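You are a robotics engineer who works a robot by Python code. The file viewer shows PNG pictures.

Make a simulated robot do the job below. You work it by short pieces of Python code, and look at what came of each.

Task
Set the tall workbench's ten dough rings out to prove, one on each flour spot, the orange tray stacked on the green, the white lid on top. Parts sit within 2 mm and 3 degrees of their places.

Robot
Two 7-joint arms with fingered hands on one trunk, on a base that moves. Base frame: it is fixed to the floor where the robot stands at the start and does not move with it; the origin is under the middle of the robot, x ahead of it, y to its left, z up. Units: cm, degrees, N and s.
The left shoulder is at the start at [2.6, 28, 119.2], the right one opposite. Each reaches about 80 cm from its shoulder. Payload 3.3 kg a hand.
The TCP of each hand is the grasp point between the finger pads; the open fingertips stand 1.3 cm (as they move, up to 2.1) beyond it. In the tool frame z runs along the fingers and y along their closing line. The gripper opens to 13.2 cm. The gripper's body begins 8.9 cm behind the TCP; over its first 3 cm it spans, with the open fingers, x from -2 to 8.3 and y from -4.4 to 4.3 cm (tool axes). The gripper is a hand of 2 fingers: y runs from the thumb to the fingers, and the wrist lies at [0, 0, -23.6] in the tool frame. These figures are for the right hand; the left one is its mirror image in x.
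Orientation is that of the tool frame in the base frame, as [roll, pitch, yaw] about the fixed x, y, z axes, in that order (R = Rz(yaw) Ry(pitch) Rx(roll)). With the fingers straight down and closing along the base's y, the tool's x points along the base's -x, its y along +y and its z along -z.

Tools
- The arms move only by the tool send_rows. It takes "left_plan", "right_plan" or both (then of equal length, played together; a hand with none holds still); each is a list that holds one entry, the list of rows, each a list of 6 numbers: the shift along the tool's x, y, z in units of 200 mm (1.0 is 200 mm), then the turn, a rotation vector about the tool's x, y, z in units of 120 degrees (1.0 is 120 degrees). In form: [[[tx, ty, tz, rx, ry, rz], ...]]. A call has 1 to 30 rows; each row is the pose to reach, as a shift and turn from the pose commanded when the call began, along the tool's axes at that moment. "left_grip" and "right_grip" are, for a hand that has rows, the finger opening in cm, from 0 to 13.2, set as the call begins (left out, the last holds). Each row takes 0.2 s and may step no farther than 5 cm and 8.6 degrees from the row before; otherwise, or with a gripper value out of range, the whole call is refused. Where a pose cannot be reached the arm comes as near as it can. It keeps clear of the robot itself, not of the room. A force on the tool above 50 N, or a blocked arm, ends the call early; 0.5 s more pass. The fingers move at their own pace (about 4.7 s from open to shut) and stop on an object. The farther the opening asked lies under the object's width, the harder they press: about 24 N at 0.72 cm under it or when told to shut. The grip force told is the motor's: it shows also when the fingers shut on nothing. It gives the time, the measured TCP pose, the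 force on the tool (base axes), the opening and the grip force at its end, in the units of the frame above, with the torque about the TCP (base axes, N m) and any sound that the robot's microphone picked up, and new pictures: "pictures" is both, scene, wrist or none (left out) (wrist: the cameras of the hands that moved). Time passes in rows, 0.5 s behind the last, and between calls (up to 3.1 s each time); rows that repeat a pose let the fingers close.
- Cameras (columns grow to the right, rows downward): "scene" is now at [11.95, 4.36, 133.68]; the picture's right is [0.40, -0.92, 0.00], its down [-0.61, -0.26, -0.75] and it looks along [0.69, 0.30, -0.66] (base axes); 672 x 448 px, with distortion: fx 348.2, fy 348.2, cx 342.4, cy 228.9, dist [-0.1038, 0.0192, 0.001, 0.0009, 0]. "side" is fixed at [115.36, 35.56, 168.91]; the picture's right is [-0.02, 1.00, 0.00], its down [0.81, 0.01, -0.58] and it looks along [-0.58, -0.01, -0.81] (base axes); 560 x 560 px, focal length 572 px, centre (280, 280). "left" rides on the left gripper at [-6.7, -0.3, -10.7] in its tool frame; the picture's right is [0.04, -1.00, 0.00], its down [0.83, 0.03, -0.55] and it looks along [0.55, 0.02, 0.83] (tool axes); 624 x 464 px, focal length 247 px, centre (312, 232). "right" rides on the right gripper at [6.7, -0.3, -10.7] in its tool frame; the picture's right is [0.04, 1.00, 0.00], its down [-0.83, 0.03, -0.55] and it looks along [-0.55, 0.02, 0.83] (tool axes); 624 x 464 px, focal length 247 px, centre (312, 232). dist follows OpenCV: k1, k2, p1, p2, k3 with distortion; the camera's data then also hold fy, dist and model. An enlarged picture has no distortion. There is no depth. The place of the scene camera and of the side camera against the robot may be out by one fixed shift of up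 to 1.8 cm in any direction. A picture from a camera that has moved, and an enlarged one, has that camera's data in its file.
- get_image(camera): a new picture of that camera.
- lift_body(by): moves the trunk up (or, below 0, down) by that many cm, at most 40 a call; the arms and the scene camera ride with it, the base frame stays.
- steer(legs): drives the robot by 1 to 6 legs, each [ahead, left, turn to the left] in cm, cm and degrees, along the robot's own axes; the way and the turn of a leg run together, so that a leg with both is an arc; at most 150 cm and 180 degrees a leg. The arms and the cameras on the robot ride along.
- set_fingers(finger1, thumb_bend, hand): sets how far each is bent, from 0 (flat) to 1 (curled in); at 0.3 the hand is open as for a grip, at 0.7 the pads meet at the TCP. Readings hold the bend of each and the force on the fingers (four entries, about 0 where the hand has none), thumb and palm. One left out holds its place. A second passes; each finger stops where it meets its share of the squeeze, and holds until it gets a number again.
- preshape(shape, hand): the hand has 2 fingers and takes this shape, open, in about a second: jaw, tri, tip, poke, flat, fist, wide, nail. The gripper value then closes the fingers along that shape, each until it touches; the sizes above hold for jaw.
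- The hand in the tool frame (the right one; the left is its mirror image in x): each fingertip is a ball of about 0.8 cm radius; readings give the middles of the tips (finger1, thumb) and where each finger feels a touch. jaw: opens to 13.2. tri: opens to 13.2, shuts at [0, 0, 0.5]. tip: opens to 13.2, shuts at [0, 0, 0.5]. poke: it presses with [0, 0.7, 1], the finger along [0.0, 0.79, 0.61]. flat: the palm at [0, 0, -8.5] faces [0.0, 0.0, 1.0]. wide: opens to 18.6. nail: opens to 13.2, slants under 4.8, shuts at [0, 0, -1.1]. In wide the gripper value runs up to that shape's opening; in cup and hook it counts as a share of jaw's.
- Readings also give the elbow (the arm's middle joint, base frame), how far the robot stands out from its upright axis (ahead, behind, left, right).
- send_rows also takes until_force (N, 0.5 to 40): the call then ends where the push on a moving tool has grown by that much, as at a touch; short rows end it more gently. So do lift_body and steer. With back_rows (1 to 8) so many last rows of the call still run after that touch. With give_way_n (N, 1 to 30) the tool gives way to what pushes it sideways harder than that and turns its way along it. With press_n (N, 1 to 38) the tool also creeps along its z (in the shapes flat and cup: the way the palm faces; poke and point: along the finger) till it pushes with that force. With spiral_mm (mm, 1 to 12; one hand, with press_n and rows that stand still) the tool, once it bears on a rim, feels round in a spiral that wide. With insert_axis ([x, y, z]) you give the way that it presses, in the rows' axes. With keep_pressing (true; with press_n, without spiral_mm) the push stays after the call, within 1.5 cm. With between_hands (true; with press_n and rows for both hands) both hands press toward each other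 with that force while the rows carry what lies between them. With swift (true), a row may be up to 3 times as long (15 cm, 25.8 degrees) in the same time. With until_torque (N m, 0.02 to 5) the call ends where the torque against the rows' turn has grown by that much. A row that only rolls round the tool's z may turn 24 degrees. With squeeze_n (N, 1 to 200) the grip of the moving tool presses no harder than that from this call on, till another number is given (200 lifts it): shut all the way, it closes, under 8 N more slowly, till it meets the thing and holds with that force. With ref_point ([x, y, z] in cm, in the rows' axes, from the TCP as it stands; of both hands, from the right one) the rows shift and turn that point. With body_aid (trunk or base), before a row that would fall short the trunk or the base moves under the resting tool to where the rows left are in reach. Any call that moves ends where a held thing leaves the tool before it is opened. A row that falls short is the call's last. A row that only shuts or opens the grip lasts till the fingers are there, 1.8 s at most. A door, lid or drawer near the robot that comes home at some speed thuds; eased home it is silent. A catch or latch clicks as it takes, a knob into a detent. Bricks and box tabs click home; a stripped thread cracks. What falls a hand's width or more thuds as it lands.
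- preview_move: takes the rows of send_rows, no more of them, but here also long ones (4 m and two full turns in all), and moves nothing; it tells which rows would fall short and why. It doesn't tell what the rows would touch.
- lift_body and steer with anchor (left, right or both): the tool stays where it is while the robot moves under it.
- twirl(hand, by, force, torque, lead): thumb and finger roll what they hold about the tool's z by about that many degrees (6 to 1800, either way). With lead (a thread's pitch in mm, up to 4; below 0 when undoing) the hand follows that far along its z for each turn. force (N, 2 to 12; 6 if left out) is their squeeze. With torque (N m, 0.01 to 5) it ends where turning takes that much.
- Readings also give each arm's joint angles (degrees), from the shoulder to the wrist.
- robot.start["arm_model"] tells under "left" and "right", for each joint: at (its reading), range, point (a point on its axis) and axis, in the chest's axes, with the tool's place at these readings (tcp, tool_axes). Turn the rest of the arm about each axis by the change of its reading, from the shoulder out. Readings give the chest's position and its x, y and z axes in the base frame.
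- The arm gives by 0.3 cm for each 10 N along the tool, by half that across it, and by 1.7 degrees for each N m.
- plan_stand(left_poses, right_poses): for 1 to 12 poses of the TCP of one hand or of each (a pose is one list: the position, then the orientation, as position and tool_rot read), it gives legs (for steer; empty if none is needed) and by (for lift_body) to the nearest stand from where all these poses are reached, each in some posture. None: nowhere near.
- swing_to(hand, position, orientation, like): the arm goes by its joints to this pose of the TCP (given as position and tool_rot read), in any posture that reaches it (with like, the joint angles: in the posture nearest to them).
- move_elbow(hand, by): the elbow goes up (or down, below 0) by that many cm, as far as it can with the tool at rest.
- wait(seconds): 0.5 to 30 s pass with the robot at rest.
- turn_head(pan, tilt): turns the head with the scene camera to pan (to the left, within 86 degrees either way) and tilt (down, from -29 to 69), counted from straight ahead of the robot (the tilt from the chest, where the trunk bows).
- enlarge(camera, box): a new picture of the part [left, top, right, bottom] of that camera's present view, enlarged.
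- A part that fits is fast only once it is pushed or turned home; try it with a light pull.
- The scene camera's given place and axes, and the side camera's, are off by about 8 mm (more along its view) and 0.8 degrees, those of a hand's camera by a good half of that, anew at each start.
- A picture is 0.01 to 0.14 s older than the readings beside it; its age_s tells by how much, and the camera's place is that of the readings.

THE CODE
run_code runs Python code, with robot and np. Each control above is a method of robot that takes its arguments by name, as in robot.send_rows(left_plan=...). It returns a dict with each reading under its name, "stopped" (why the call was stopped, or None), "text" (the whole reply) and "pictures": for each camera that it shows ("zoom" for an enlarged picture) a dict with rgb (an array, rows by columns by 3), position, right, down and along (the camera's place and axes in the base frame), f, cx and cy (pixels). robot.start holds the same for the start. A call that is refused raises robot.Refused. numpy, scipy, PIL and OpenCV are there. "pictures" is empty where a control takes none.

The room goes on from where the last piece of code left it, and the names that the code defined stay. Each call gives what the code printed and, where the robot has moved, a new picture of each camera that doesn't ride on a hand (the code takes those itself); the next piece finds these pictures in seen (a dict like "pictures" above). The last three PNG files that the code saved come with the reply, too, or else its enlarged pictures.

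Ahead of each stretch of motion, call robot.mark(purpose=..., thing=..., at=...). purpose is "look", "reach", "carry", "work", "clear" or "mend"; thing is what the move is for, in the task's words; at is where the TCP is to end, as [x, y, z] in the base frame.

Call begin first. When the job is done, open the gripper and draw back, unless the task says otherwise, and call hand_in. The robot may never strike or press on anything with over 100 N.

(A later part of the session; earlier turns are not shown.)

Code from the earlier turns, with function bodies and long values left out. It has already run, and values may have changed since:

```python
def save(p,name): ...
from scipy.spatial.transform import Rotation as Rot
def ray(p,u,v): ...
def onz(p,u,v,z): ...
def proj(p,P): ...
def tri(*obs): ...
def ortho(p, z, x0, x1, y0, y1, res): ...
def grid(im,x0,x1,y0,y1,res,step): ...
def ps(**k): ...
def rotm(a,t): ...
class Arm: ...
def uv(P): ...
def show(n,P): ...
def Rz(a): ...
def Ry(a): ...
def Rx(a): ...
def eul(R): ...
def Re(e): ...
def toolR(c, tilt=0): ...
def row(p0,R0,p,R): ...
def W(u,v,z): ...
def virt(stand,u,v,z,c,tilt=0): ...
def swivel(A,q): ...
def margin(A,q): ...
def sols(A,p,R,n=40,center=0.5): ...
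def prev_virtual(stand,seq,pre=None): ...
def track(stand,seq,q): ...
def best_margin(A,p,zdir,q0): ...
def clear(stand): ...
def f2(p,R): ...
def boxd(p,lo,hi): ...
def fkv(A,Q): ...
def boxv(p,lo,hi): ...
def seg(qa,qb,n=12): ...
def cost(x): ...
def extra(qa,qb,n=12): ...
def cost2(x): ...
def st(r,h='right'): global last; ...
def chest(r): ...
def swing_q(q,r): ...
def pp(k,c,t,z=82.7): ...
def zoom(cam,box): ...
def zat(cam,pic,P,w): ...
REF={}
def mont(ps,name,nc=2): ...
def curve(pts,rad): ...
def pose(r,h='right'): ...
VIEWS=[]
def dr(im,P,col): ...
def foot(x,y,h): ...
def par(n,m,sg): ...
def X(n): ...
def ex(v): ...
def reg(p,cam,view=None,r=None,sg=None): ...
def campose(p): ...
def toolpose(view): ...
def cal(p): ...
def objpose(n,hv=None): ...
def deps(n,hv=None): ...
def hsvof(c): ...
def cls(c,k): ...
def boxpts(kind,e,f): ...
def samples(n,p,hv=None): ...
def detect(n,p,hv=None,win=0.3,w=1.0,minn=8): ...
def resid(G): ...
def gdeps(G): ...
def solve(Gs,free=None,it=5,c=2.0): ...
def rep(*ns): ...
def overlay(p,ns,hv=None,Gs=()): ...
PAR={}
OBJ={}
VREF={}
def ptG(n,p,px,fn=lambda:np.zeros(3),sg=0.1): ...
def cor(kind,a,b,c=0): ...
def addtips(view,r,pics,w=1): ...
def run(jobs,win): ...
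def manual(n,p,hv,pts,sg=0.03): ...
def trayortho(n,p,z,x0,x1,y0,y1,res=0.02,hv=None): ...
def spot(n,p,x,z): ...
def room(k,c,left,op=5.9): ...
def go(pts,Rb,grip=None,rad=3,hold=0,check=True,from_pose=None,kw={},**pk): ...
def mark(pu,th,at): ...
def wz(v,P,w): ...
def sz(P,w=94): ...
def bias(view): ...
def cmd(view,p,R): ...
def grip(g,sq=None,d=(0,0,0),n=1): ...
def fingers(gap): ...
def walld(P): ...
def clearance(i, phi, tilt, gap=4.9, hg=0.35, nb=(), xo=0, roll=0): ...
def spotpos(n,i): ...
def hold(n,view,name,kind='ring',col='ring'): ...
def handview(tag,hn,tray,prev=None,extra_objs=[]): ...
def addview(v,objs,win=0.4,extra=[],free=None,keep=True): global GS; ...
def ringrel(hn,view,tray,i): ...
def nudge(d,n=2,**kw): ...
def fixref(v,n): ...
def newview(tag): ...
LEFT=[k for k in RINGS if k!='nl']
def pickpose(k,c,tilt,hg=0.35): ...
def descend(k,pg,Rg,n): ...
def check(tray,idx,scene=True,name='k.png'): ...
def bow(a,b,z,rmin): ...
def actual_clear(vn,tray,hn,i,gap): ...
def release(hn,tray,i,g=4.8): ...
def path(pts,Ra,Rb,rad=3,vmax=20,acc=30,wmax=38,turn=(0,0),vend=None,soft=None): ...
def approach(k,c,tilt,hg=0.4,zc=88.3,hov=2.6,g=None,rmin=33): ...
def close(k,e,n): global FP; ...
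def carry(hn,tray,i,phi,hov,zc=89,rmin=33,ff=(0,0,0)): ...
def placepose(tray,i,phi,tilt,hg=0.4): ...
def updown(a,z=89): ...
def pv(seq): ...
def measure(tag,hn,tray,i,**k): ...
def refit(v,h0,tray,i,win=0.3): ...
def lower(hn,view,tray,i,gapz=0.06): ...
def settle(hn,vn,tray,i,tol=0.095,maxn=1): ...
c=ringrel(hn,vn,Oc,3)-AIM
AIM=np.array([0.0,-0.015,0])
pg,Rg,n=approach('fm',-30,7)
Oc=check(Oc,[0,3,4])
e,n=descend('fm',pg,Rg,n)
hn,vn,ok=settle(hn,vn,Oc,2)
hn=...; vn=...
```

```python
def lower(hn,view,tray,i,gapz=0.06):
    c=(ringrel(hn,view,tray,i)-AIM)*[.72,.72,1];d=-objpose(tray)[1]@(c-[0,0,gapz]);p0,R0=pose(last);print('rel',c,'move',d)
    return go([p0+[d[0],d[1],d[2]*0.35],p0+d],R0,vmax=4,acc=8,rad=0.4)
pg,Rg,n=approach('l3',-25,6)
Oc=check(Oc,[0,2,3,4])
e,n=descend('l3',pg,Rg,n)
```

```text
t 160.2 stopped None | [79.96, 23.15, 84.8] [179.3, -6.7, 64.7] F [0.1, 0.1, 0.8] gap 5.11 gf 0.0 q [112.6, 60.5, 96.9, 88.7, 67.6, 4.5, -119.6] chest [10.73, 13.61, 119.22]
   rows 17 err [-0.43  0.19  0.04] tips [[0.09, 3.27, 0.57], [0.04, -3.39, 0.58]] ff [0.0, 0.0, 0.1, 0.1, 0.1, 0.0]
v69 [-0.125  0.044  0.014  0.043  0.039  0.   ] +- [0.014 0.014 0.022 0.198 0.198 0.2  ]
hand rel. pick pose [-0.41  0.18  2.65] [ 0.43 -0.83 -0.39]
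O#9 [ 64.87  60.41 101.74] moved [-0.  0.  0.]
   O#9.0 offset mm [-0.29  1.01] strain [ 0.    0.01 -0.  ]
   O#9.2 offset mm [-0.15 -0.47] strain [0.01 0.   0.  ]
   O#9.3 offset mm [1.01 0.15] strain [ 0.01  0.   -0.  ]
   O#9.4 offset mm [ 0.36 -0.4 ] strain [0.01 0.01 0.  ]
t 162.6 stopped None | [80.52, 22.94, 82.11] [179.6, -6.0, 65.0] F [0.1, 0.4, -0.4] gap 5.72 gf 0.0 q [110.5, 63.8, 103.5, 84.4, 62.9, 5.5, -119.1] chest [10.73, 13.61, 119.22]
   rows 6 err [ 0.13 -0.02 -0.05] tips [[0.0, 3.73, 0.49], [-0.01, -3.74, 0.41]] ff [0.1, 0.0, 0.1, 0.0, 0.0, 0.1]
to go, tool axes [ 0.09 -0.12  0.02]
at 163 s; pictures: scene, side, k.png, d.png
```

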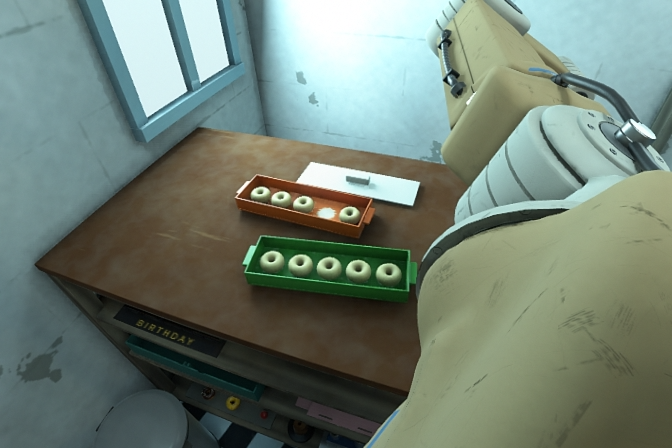

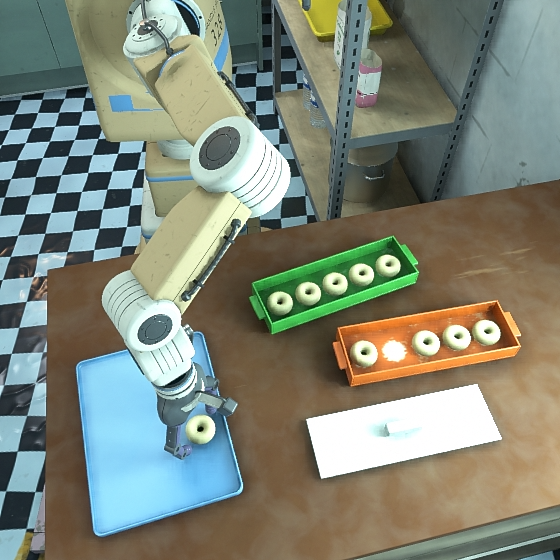

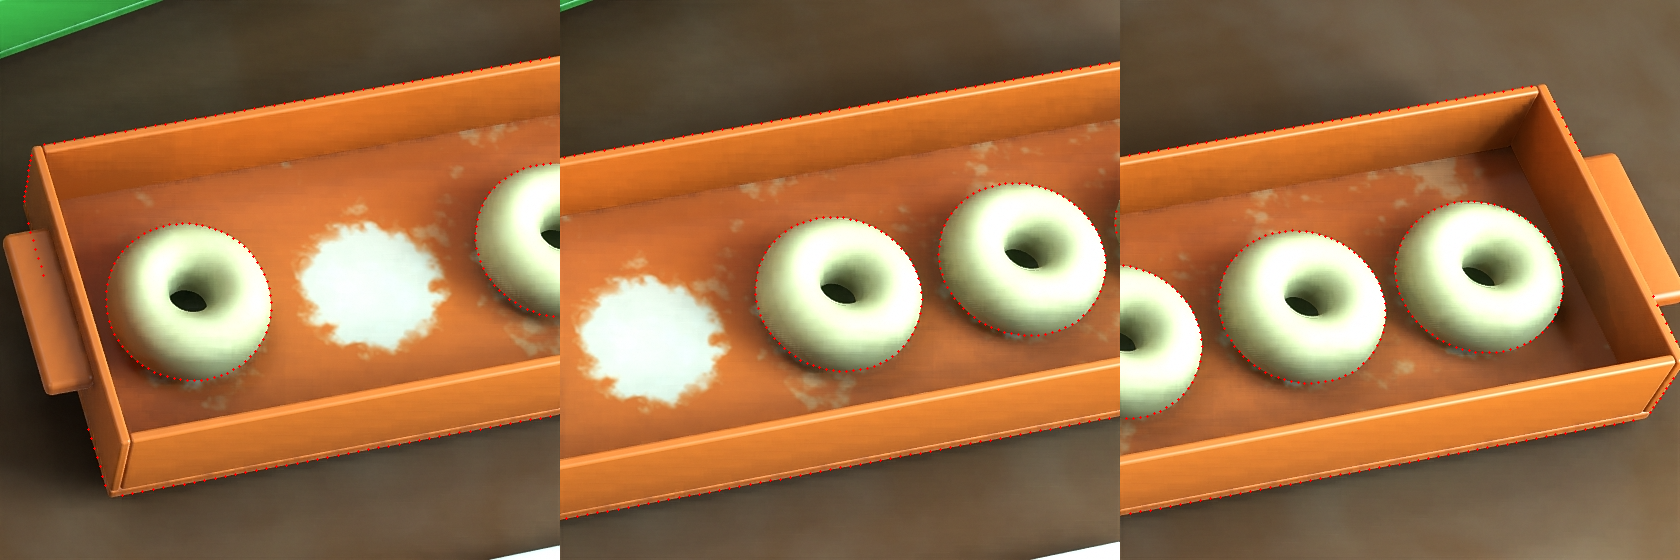

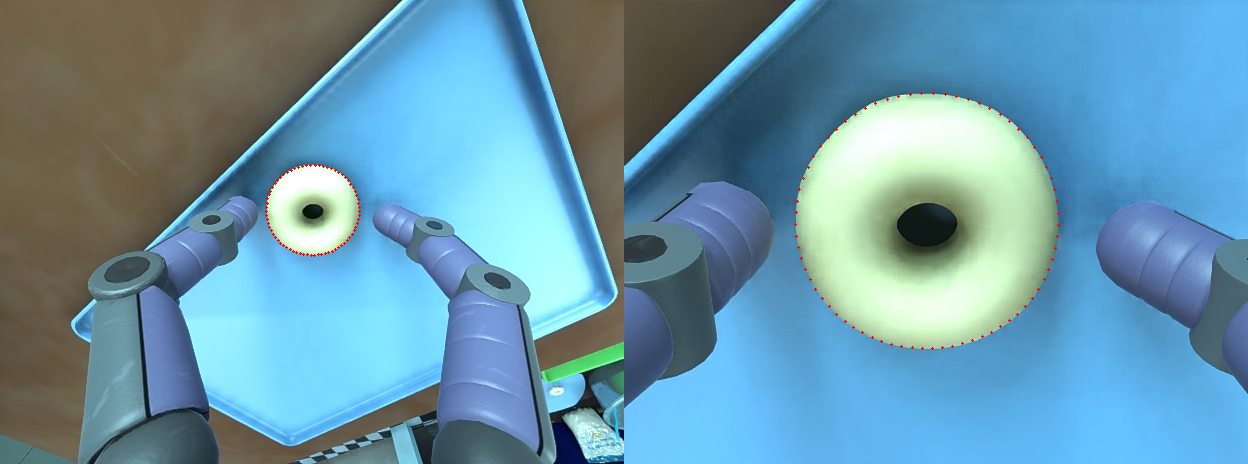

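```python
hn=close('l3',e*[0.8,0.7,0.6],n)
hn,vn=carry(hn,Oc,1,-47,1.1)
hn,vn,ok=settle(hn,vn,Oc,1)
if ok:hn,vn=release(hn,Oc,1,5.1)
```

```text
t 163.7 stopped None | [80.54, 22.94, 82.13] [179.6, -6.0, 65.1] F [0.4, 0.6, 0.2] gap 4.27 gf 2.7 q [110.5, 63.8, 103.4, 84.3, 62.9, 5.5, -119.1] chest [10.74, 13.6, 119.22]
   tips [[0.0, 2.87, 0.51], [-0.06, -2.95, 0.37]] ff [1.9, 0.0, 0.0, 0.0, 1.8, 0.0] bend [0.57, 0.57]
   touch [[0.01, 2.24, 0.56], [0.02, -2.25, 0.35]]
t 167.7 stopped None | [65.95, 54.98, 83.78] [179.8, -5.9, 55.0] F [0.0, 0.4, 0.2] gap 4.04 gf 2.7 q [105.6, 19.0, 123.2, 79.7, 51.3, 14.1, -61.3] chest [10.59, 13.74, 119.09]
   rows 17 err [-0.06  0.07 -0.04] tips [[-0.01, 2.68, 0.45], [0.01, -2.8, 0.42]] ff [1.5, 0.1, 0.0, 0.0, 1.5, 0.0]
v71 [ 0.032  0.047 -0.007 -0.28   0.276 -0.089] +- [0.005 0.012 0.009 0.055 0.052 0.042]
h_l3@v71 [ 0.084 -0.011  0.786 -0.16   1.139  0.   ] +- [0.01  0.005 0.016 0.876 0.997 0.001]
e_h_l3@v71 [-0.076 -0.013  0.031  0.018] +- [0.003 0.003 0.002 0.017]
ring rel. spot [-0.04 -0.26  1.09]
rel [-0.03 -0.18  1.09] move [-0.18 -0.01 -1.02]
t 168.8 stopped None | [65.92, 54.97, 82.81] [179.9, -5.7, 54.7] F [0.2, -0.2, 0.1] gap 4.04 gf 2.6 q [104.3, 19.1, 124.1, 79.2, 50.8, 13.4, -60.6] chest [10.59, 13.74, 119.09]
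   rows 4 err [ 0.15 -0.    0.05] tips [[-0.01, 2.68, 0.45], [0.01, -2.8, 0.42]] ff [1.5, 0.0, 0.0, 0.1, 1.6, 0.0]
v72 [ 0.067 -0.047 -0.126 -0.231  0.16  -0.003] +- [0.005 0.012 0.009 0.057 0.055 0.04 ]
h_l3@v72 [ 0.079 -0.01   0.795  0.299  1.88   0.   ] +- [0.011 0.005 0.017 0.927 1.106 0.001]
e_h_l3@v72 [-0.076 -0.012  0.031  0.027] +- [0.003 0.004 0.002 0.018]
ring rel. spot [-0.05 -0.06  0.14]
t 170.0 stopped None | [65.97, 54.95, 82.76] [179.9, -5.7, 54.7] F [0.4, -0.8, 0.5] gap 5.15 gf 0.0 q [104.2, 19.1, 124.1, 78.9, 50.8, 13.5, -60.4] chest [10.59, 13.74, 119.09]
   tips [[-0.03, 3.34, 0.51], [-0.01, -3.41, 0.44]] ff [0.0, 0.0, 0.0, 0.0, 0.0, 0.1] bend [0.55, 0.54]
v73 [-0.05  -0.084 -0.046 -0.176  0.187 -0.121] +- [0.005 0.012 0.01  0.059 0.055 0.04 ]
h_l3@v73 [ 0.079 -0.053  0.912 -0.026  1.523  0.   ] +- [0.011 0.005 0.017 0.924 0.933 0.001]
e_h_l3@v73 [-0.016 -0.002 -0.001  0.028] +- [0.003 0.004 0.002 0.019]
ring rel. spot [ 0.05 -0.05  0.03]
at 170 s; pictures: scene, side, m.png
```

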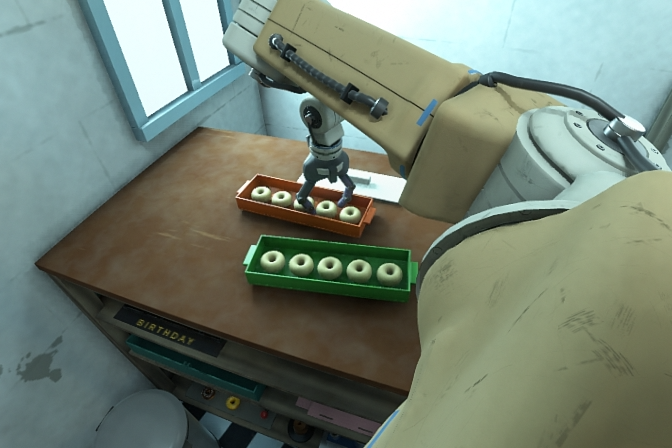

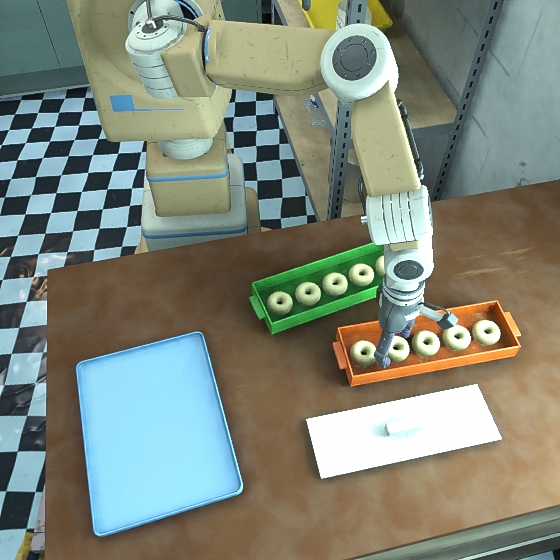

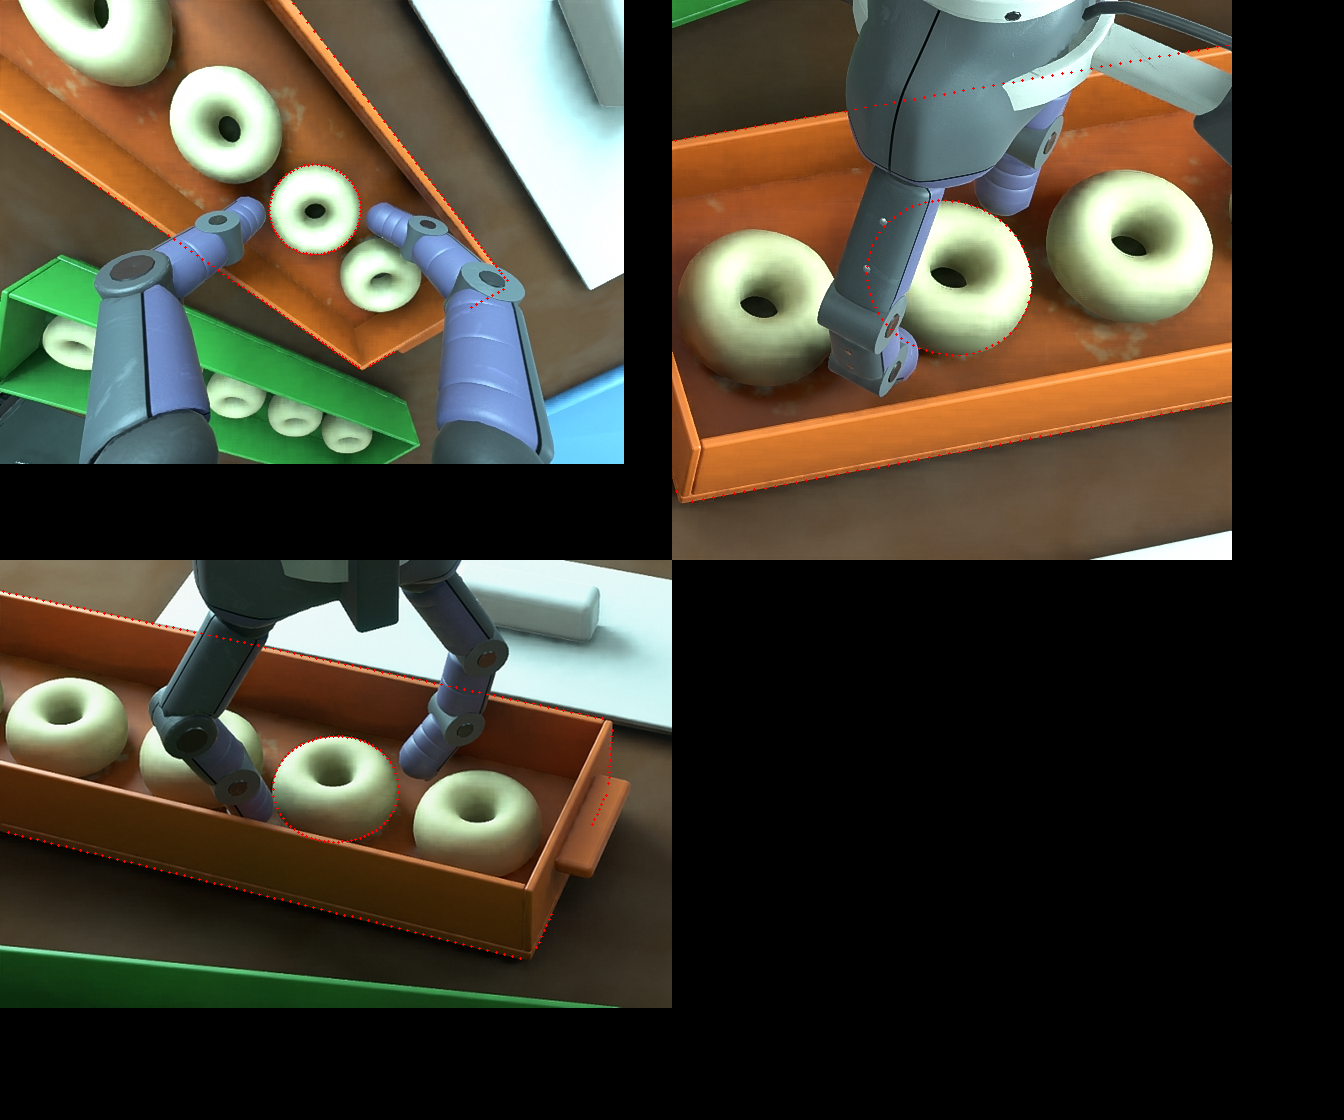

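```python
def traygrasp(n,tilt,dz=0,depth=1.3):
    t,R=objpose(n);Rg=toolR(X(n)[-1]-90,tilt);return t+[0,0,dz-depth]-Rg@np.array([0,-0.03,0.55]),Rg
pc,Rc=chest(last);H=X('tray')[2]
for tl in(0,8,12,16,20):
    a_=traygrasp(Oc,tl);b_=traygrasp('G',tl,H);up=lambda a,d:(a[0]+[0,0,d],a[1])
    print(tl,pv([up(a_,4),a_,up(a_,6),up(b_,2.6),b_,up(b_,4)])[:150])
    for x in(a_,b_,up(b_,3)):
        q,m=f2(Rc.T@(x[0]-pc),Rc.T@x[1]);print('     ',q.round(),round(m))
kp=[tri((cal(REF['lM']),*a),(cal(REF['s3l']),*b)) for a,b in[((172,247),(372,192)),((378,206),(253,172)),((396,257),(263,160)),((190,303),(376,180))]]
tL,RL_=objpose('L');print([(RL_.T@(P-tL),e_) for P,e_ in kp])
v=VIEWS[-1];zk=wz(v,tL+[0,0,1],130)
mont([zk,REF['lM'],zoom('scene',[335,165,385,198])],'kn.png',2)
```

```text
0 every row is in reach
      [ 94.  29. 128.  38.  65.  32. -80.] 19
      [ 117.   -2.  126.  121.   48.    6. -131.] 21
      [ 124.   -2.  126.  123.   45.   11. -132.] 21
8 every row is in reach
      [ 99.  24. 124.  58.  61.  17. -93.] 23
      [ 110.   -1.  115.  125.   65.   -4. -138.] 19
      [ 114.   -3.  111.  127.   67.    1. -139.] 17
12 every row is in reach
      [100.  24. 124.  63.  61.  11. -97.] 23
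      [ 110.    3.  116.  127.   67.   -7. -144.] 17
      [ 114.    1.  111.  130.   70.   -2. -145.] 14
16 every row is in reach
      [ 101.   24.  124.   68.   61.    5. -101.] 23
      [ 111.    7.  116.  129.   69.  -10. -150.] 15
      [ 115.    5.  111.  131.   71.   -5. -150.] 13
20 every row is in reach
      [ 101.   25.  124.   72.   61.    0. -105.] 23
      [ 113.   13.  118.  130.   70.  -12. -157.] 14
      [ 116.   10.  112.  133.   73.   -7. -157.] 11
[(array([-3.09,  0.6 ,  2.29]), [0.09, 0.09]), (array([2.79, 0.63, 2.12]), [0.12, 0.12]), (array([ 2.77, -0.74,  1.96]), [0.07, 0.07]), (array([-2.97, -0.82,  1.98]), [0.02, 0.02])]
at 170 s; pictures: scene, side, kn.png
```

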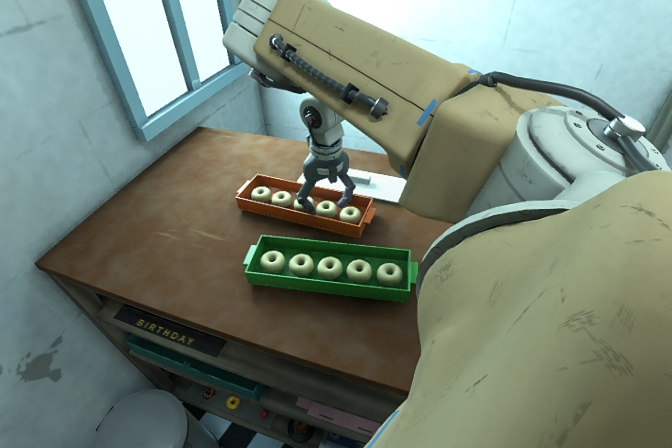

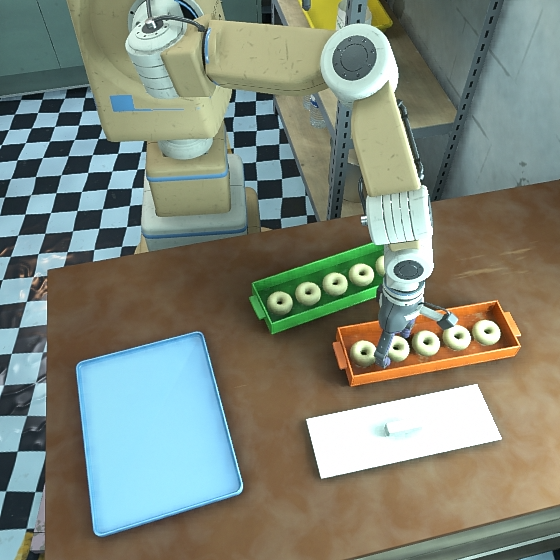

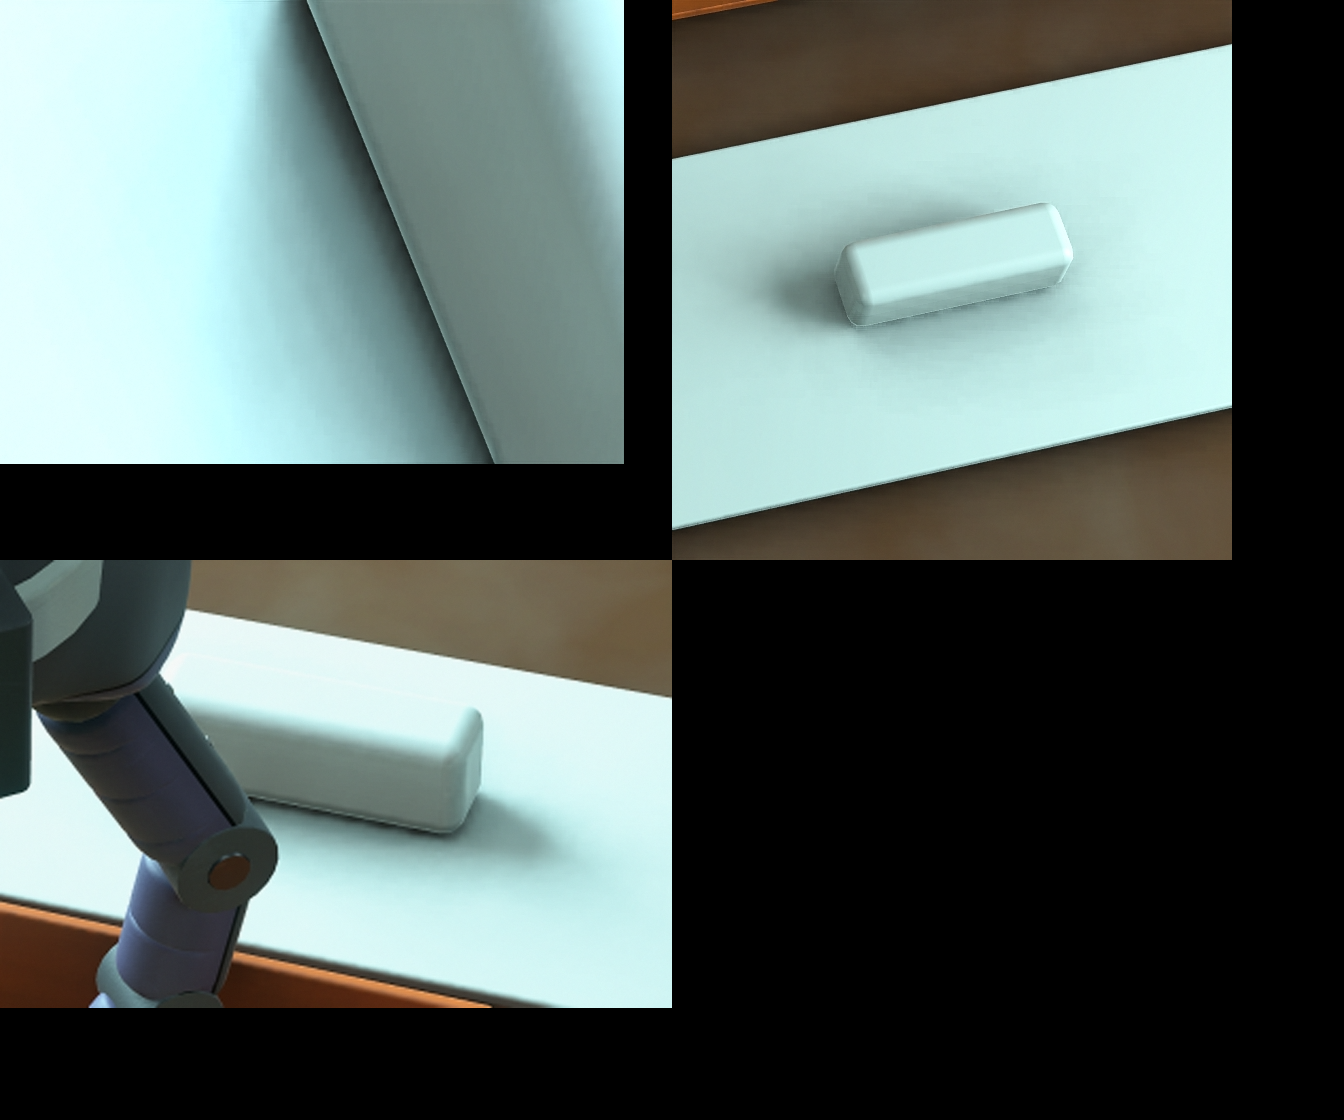

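```python
pg,Rg=traygrasp(Oc,0)
p0,R0=toolpose(VIEWS[-1]['name'])
mark('clear','dough ring',np.r_[p0[:2],86.4])
r=go([np.r_[p0[:2],86.4]],R0,from_pose=(p0,R0),soft=(1.5,4))
mark('reach','orange tray',pg)
p1=np.r_[p0[:2],86.4]
r=go([np.r_[pg[:2],87.0],pg],Rg,from_pose=(p1,R0),grip=11.6,rad=[(2.5,1.3)],turn=(0,2.6),vmax=2.7,acc=10)
v=newview('at tray');n=v['name'];wz(v,objpose(Oc)[0],400)
RN=['%s.%d'%(Oc,i) for i in(0,2,3,4)]
Gn=addview(v,[Oc,'G','L']+RN,0.5,free={n},keep=False);rep(n)
t,R=toolpose(n);e=R.T@(pg-t);print('to go',e,np.degrees(Rot.from_matrix(R.T@Rg).as_rotvec()))
Oc2=check(Oc,[0,1,2,3,4])
mont([overlay(v['pics'][0],[Oc,'G','L']+RN,n),zoom('scene',[245,160,365,240])],'d.png',2)
```

```text
t 171.3 stopped None | [65.82, 55.01, 86.38] [179.9, -5.9, 54.8] F [0.5, 0.4, 0.1] gap 5.17 gf 0.0 q [109.1, 17.1, 120.2, 82.5, 53.4, 15.7, -61.5] chest [10.58, 13.73, 119.09]
   rows 5 err [-0.15  0.08 -0.02] tips [[-0.03, 3.34, 0.51], [-0.01, -3.41, 0.44]] ff [0.1, 0.1, 0.1, 0.0, 0.0, 0.0]
t 176.0 stopped None | [64.74, 60.48, 83.09] [179.8, -0.2, 101.7] F [-0.3, 0.8, -0.1] gap 11.57 gf 0.0 q [95.5, 27.9, 127.2, 41.8, 63.9, 30.3, -82.0] chest [10.59, 13.76, 119.09]
   rows 18 err [-0.16  0.06 -0.1 ] tips [[0.02, 6.55, 0.46], [-0.01, -6.74, 0.49]] ff [0.0, 0.0, 0.0, 0.1, 0.1, 0.0]
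v74 [ 0.022 -0.055 -0.134 -0.158  0.35  -0.053] +- [0.004 0.005 0.007 0.036 0.051 0.026]
to go [-0.07  0.11 -0.06] [-0.23 -0.13  0.02]
O#10 [ 64.87  60.41 101.73] moved [ 0.    0.   -0.01]
   O#10.0 offset mm [-0.31  1.  ] strain [ 0.    0.01 -0.  ]
   O#10.1 offset mm [ 0.58 -0.26] strain [ 0.01 -0.    0.  ]
   O#10.2 offset mm [-0.18 -0.46] strain [0.01 0.   0.  ]
   O#10.3 offset mm [0.33 0.34] strain [ 0.04  0.01 -0.  ]
   O#10.4 offset mm [ 0.34 -0.37] strain [0.01 0.01 0.  ]
at 176 s; pictures: scene, side, k.png, d.png
```

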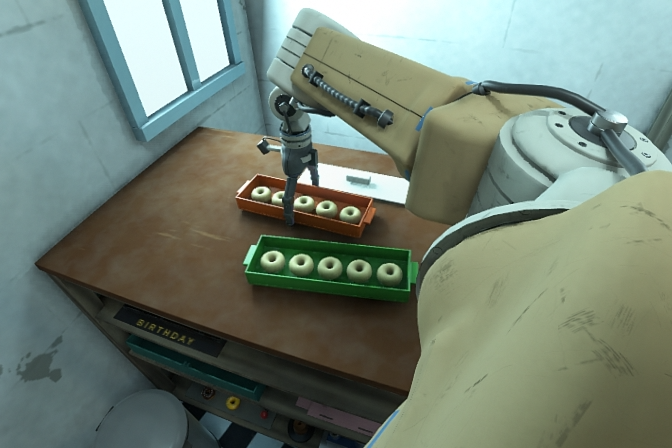

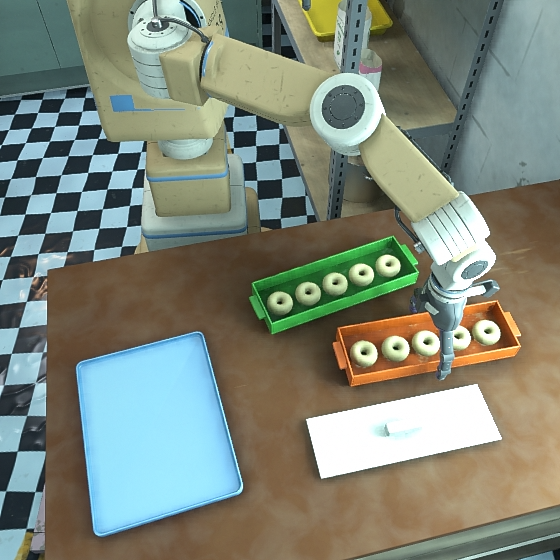

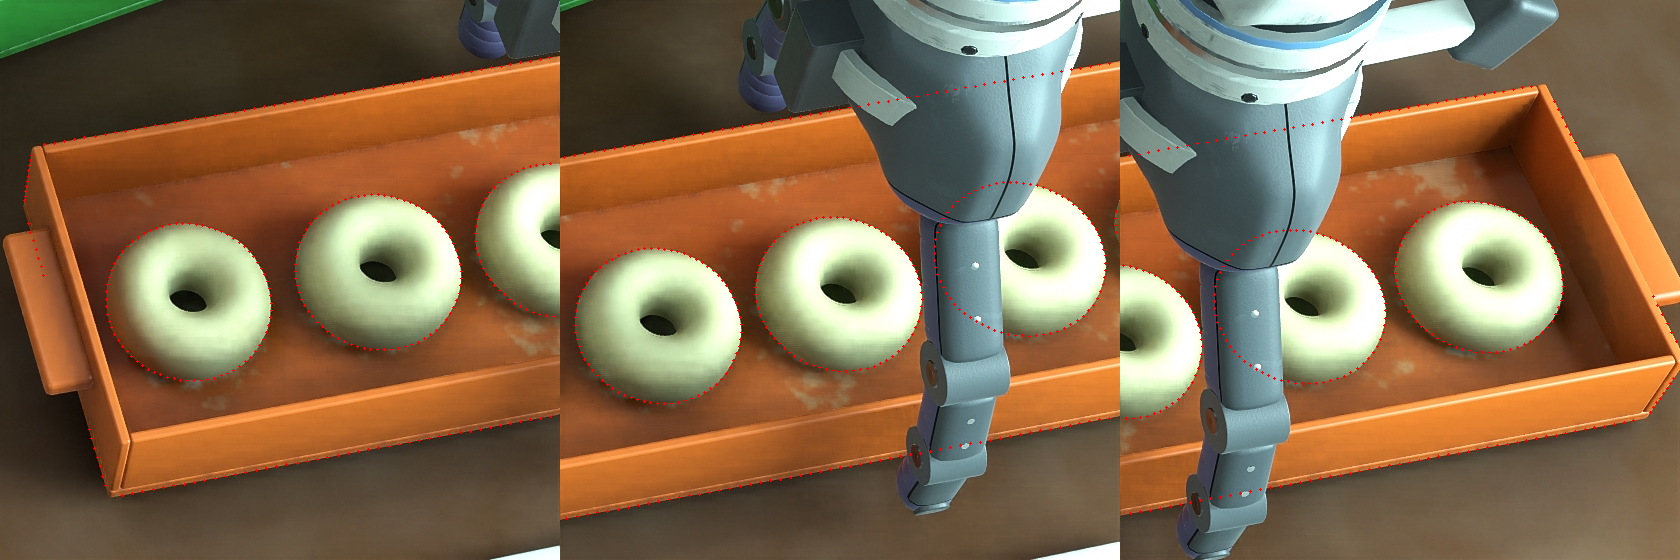

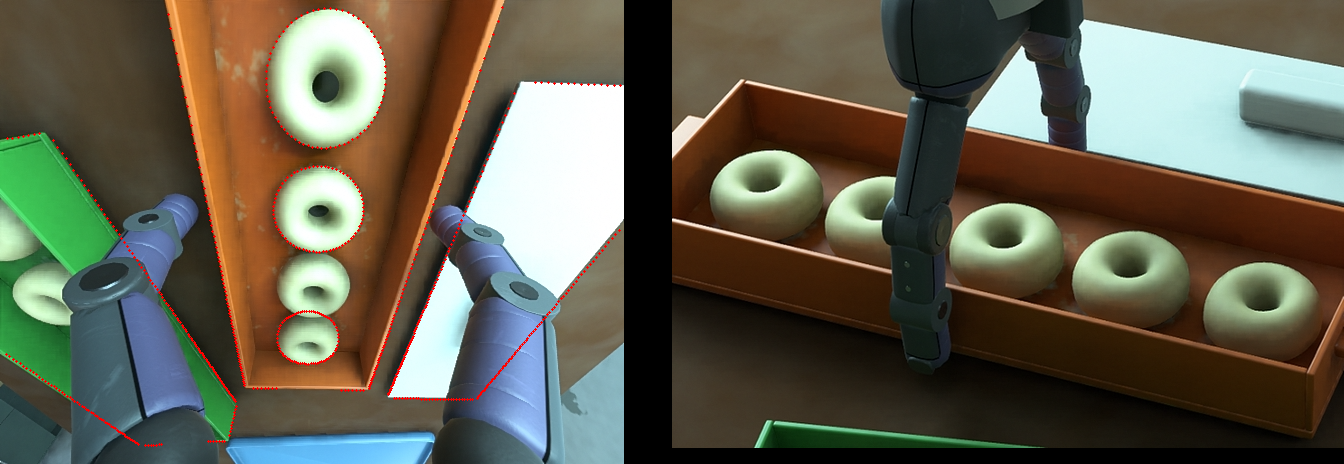

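```python
r=grip(8.6,20,d=(-0.04,0.14,0),n=7);print(r.get('right_touch'),r['right_mean force'],r['right_moment'])
Oc2=check(Oc,[0,1,2,4])
v=newview('tray gripped');n=v['name'];X(n)[:]=X('v74');wz(v,objpose(Oc)[0],400)
Gn=addview(v,[Oc2,'G','L'],0.4,free={n},keep=False);rep(n)
hold(Oc2,n,'hO','tray','orange');rep('hO');print(eul(OBJ['hO']['R0']))
mont([overlay(v['pics'][0],['hO','G','L'],n),zoom('scene',[245,160,365,240])],'d.png',2)
```

```text
t 177.9 stopped None | [64.9, 60.53, 83.11] [179.7, -0.1, 101.7] F [0.0, -0.3, -0.3] gap 8.85 gf 8.3 q [95.5, 28.0, 126.9, 42.0, 63.9, 30.2, -82.1] chest [10.61, 13.74, 119.09]
   tips [[0.02, 5.01, 0.6], [0.0, -5.67, 0.6]] ff [9.5, 0.0, 0.0, 0.0, 9.2, 0.0] bend [0.44, 0.42]
[[0.02, 4.5, 0.59], [0.04, -5.11, 0.05]] [-0.02, -0.25, 0.32] [-0.02, -0.06, -0.01]
O#11 [ 64.64  60.32 101.65] moved [-0.23 -0.09 -0.09]
   O#11.0 offset mm [-0.29  1.04] strain [0.   0.01 0.  ]
   O#11.1 offset mm [ 0.62 -0.26] strain [ 0.01 -0.    0.  ]
   O#11.2 offset mm [-0.15 -0.45] strain [0.01 0.   0.  ]
   O#11.4 offset mm [ 0.31 -0.39] strain [0.01 0.01 0.  ]
v75 [ 0.101 -0.058 -0.127 -0.094  0.241 -0.002] +- [0.007 0.019 0.009 0.045 0.056 0.033]
hO [ 0.056 -0.289 -0.826  0.     0.     0.   ] +- [0.]
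[179.9    0.05   0.04]
at 178 s; pictures: scene, side, k.png, d.png
```

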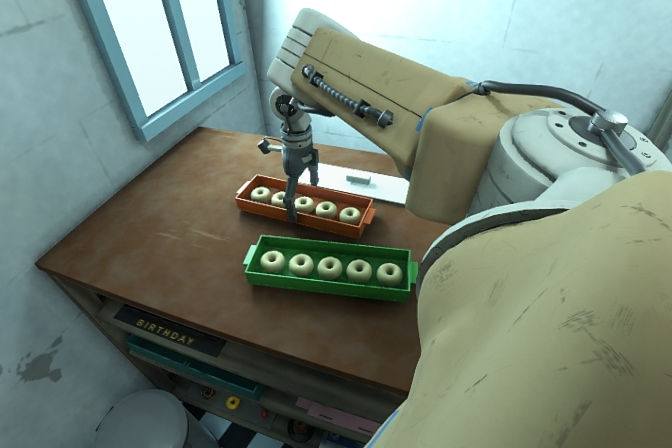

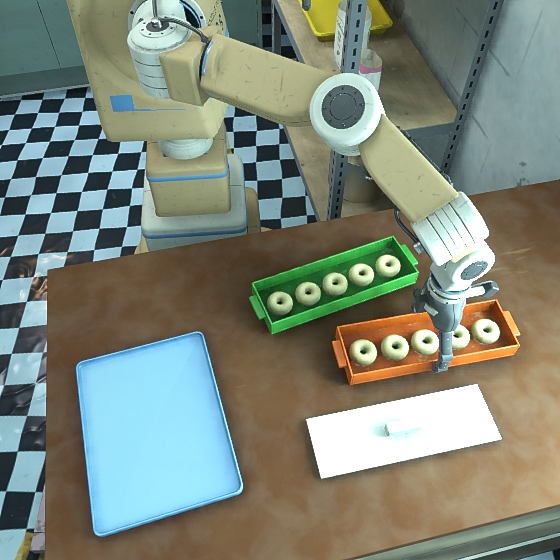

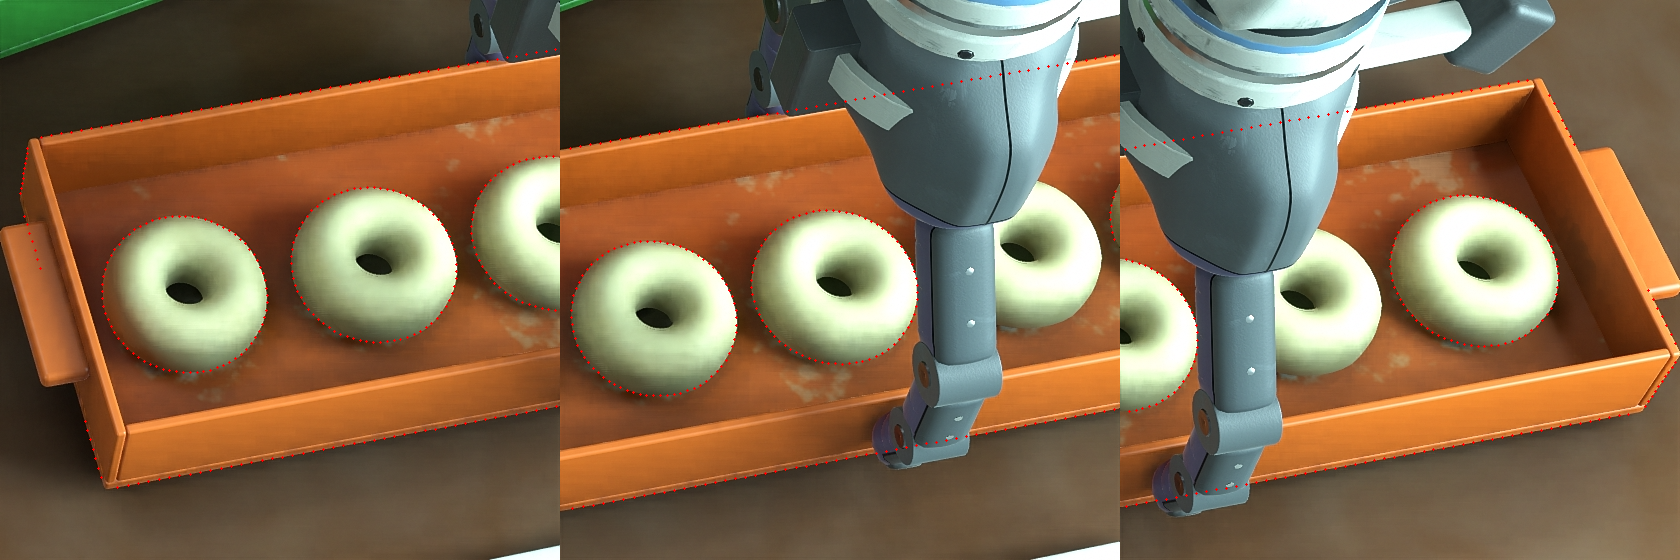

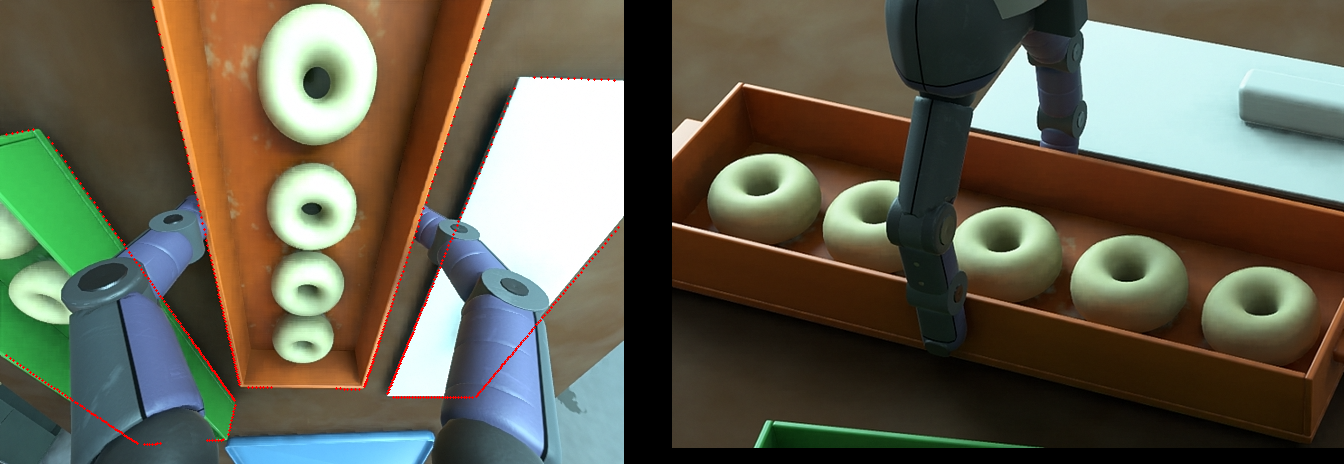

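```python
tG,RG=objpose('G');H=X('tray')[2]
mark('carry','orange tray',tG+[0,0,H-0.8])
R0=toolpose(n)[1]
rows=[list(np.r_[R0.T@np.array([0,0,z])/20,0,0,0]) for z in(0,0,0,0,0.1,0.35,0.75,1.15,1.4,1.5)]
r=robot.send_rows(right_plan=[rows],right_grip=7.6,squeeze_n=20);st(r);print(r['right_fingertips'],r['right_finger forces'],r['right_moment'])
def mbox(tag,hn,base,anch,dz,win=0.4,save='m.png'):
    pv_=VIEWS[-1]['name'];v=newview(tag);n=v['name']
    if np.linalg.norm(VREF[n][0]-VREF[pv_][0])<5:X(n)[:]=X(pv_)
    h2=hn.split('@')[0]+'@'+n;OBJ[h2]=dict(OBJ[hn]);par(h2,X(hn),[.3,.3,.3,3,3,3])
    t,R=objpose(h2,n);wz(v,t,400)
    sc=reg(robot.get_image(camera='scene')['pictures']['scene'],'scene','vs_'+n,sg=[.2]*3+[.3]*3);X('vs_'+n)[:]=X('vs3');PAR['vs_'+n]['m'][:]=X('vs3')
    ex_=[sz(t+R@[x,0,-2]) for x in(-9.5,9.5)]+[reg(zat('scene',cal(sc),t+R@[x,0,-2],125),'scene','vs_'+n) for x in(9,-9)]+[reg(zoom('scene',[215,150,445,305]),'scene','vs_'+n)];v['ex']=ex_
    if win>0.5:addview(v,[h2]+anch,win,extra=ex_,free={n,'vs_'+n,h2},keep=False)
    Gn=addview(v,[h2]+anch,min(win,0.35),extra=ex_,free={n,'vs_'+n,h2},keep=False)
    rep(n,h2);d,a=boxrel(h2,n,base,dz);print('rel. place',d,'angles',a)
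    mont([overlay(p,[h2]+anch,n,Gn) for p in ex_[:4]],save,2);save_=v['pics'][0];mont([overlay(save_,[h2]+anch,n,Gn)],'w.png',1)
    return h2,n
def boxrel(hn,n,base,dz):
    t,R=objpose(hn,n);tb,Rb=objpose(base);return Rb.T@(t-tb)-[0,0,dz],np.degrees(Rot.from_matrix(Rb.T@R).as_rotvec())
hb,vn=mbox('lifted','hO',Oc2,['G','L'],0)
```

```text
t 180.2 stopped None | [64.85, 60.39, 84.54] [179.8, -0.1, 101.7] F [0.0, 0.4, -2.8] gap 8.74 gf 20.4 q [97.8, 27.4, 125.1, 43.4, 65.5, 30.5, -82.0] chest [10.64, 13.79, 119.09]
[[0.05, 4.97, 0.55], [-0.03, -5.58, 0.51]] [19.1, 0.1, 0.1, 0.0, 19.2, 0.0] [0.01, -0.04, 0.03]
v76 [ 0.037  0.064 -0.12  -0.149 -0.068  0.088] +- [0.009 0.02  0.009 0.042 0.049 0.032]
hO@v76 [ 0.1   -0.201 -0.786  0.804  0.248 -0.017] +- [0.023 0.01  0.009 0.205 0.059 0.035]
rel. place [ 0.1  -0.06  1.41] angles [0.56 0.27 0.03]
at 180 s; pictures: scene, side, m.png, w.png
```

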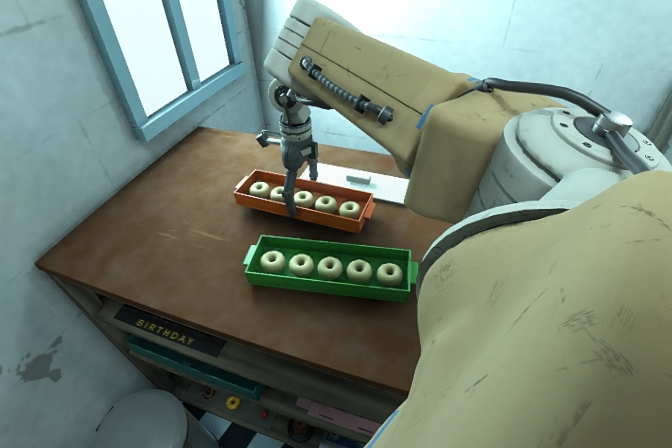

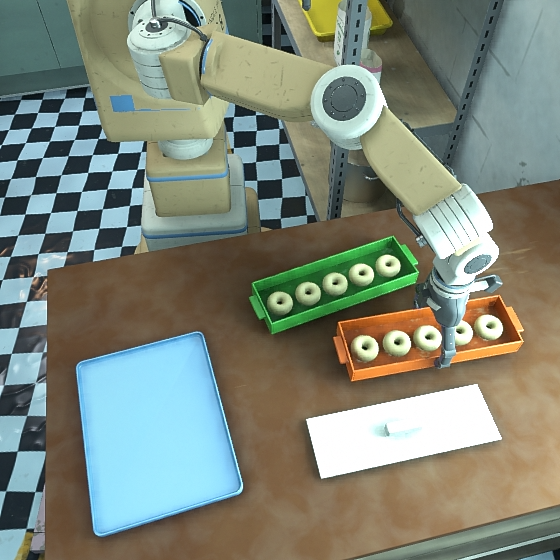

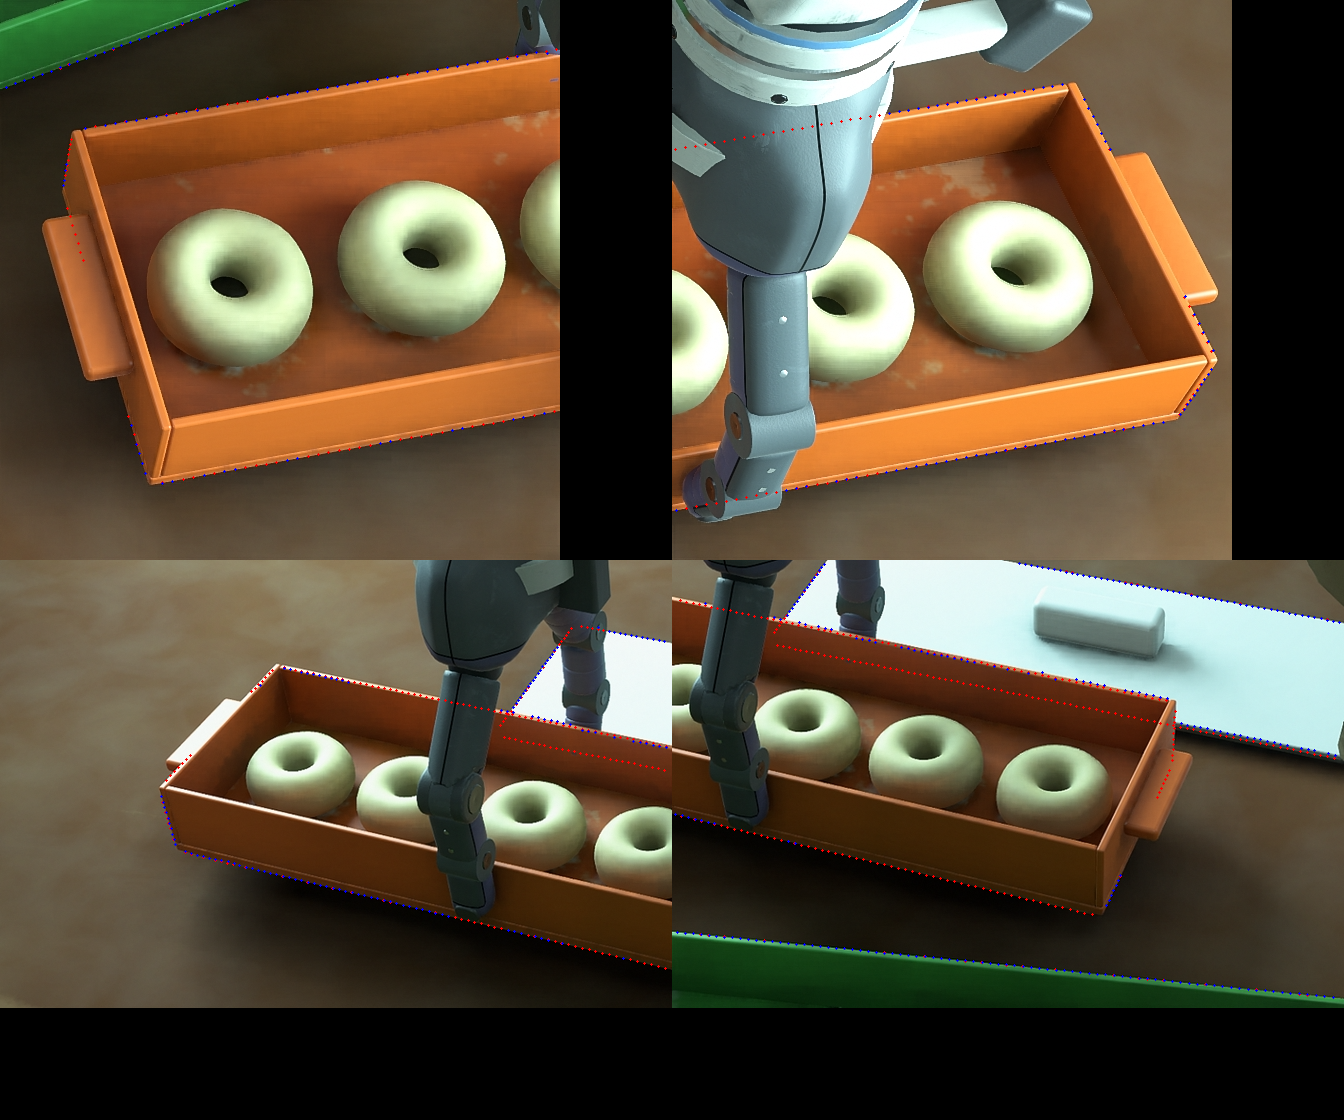

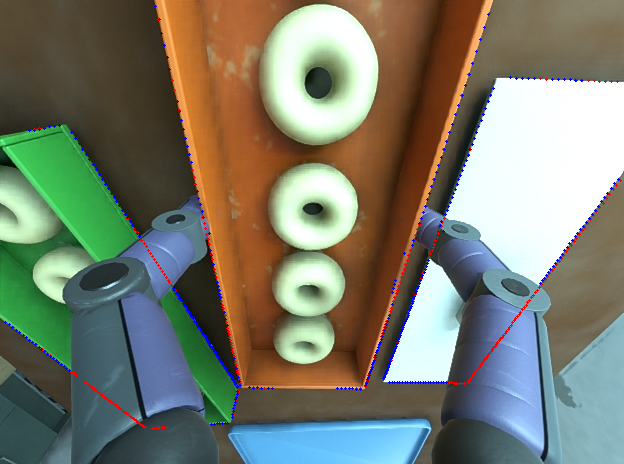

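```python
v=VIEWS[-1];t,R=objpose(hb,vn);sc=reg(robot.get_image(camera='scene')['pictures']['scene'],'scene','vs_'+vn)
def bright(p,g=0.5):return (255*(np.asarray(p['rgb'] if isinstance(p,dict) else p)/255.)**g).astype(np.uint8)
f1=reg(zat('scene',cal(sc),t+R@[13.5,4.8,-3.4],36),'scene','vs_'+vn);f2_=reg(zat('scene',cal(sc),t+R@[-14,4.8,-3.4],36),'scene','vs_'+vn)
f3=wz(v,objpose('G')[0]+objpose('G')[1]@[13,-4.8,-3.4],104);f4=wz(v,objpose('L')[0]+objpose('L')[1]@[10,4.8,0],104)
mont([bright(p) for p in(f1,f2_,f3,f4)],'foot.png',2)
```

```text
at 180 s; pictures: foot.png
```

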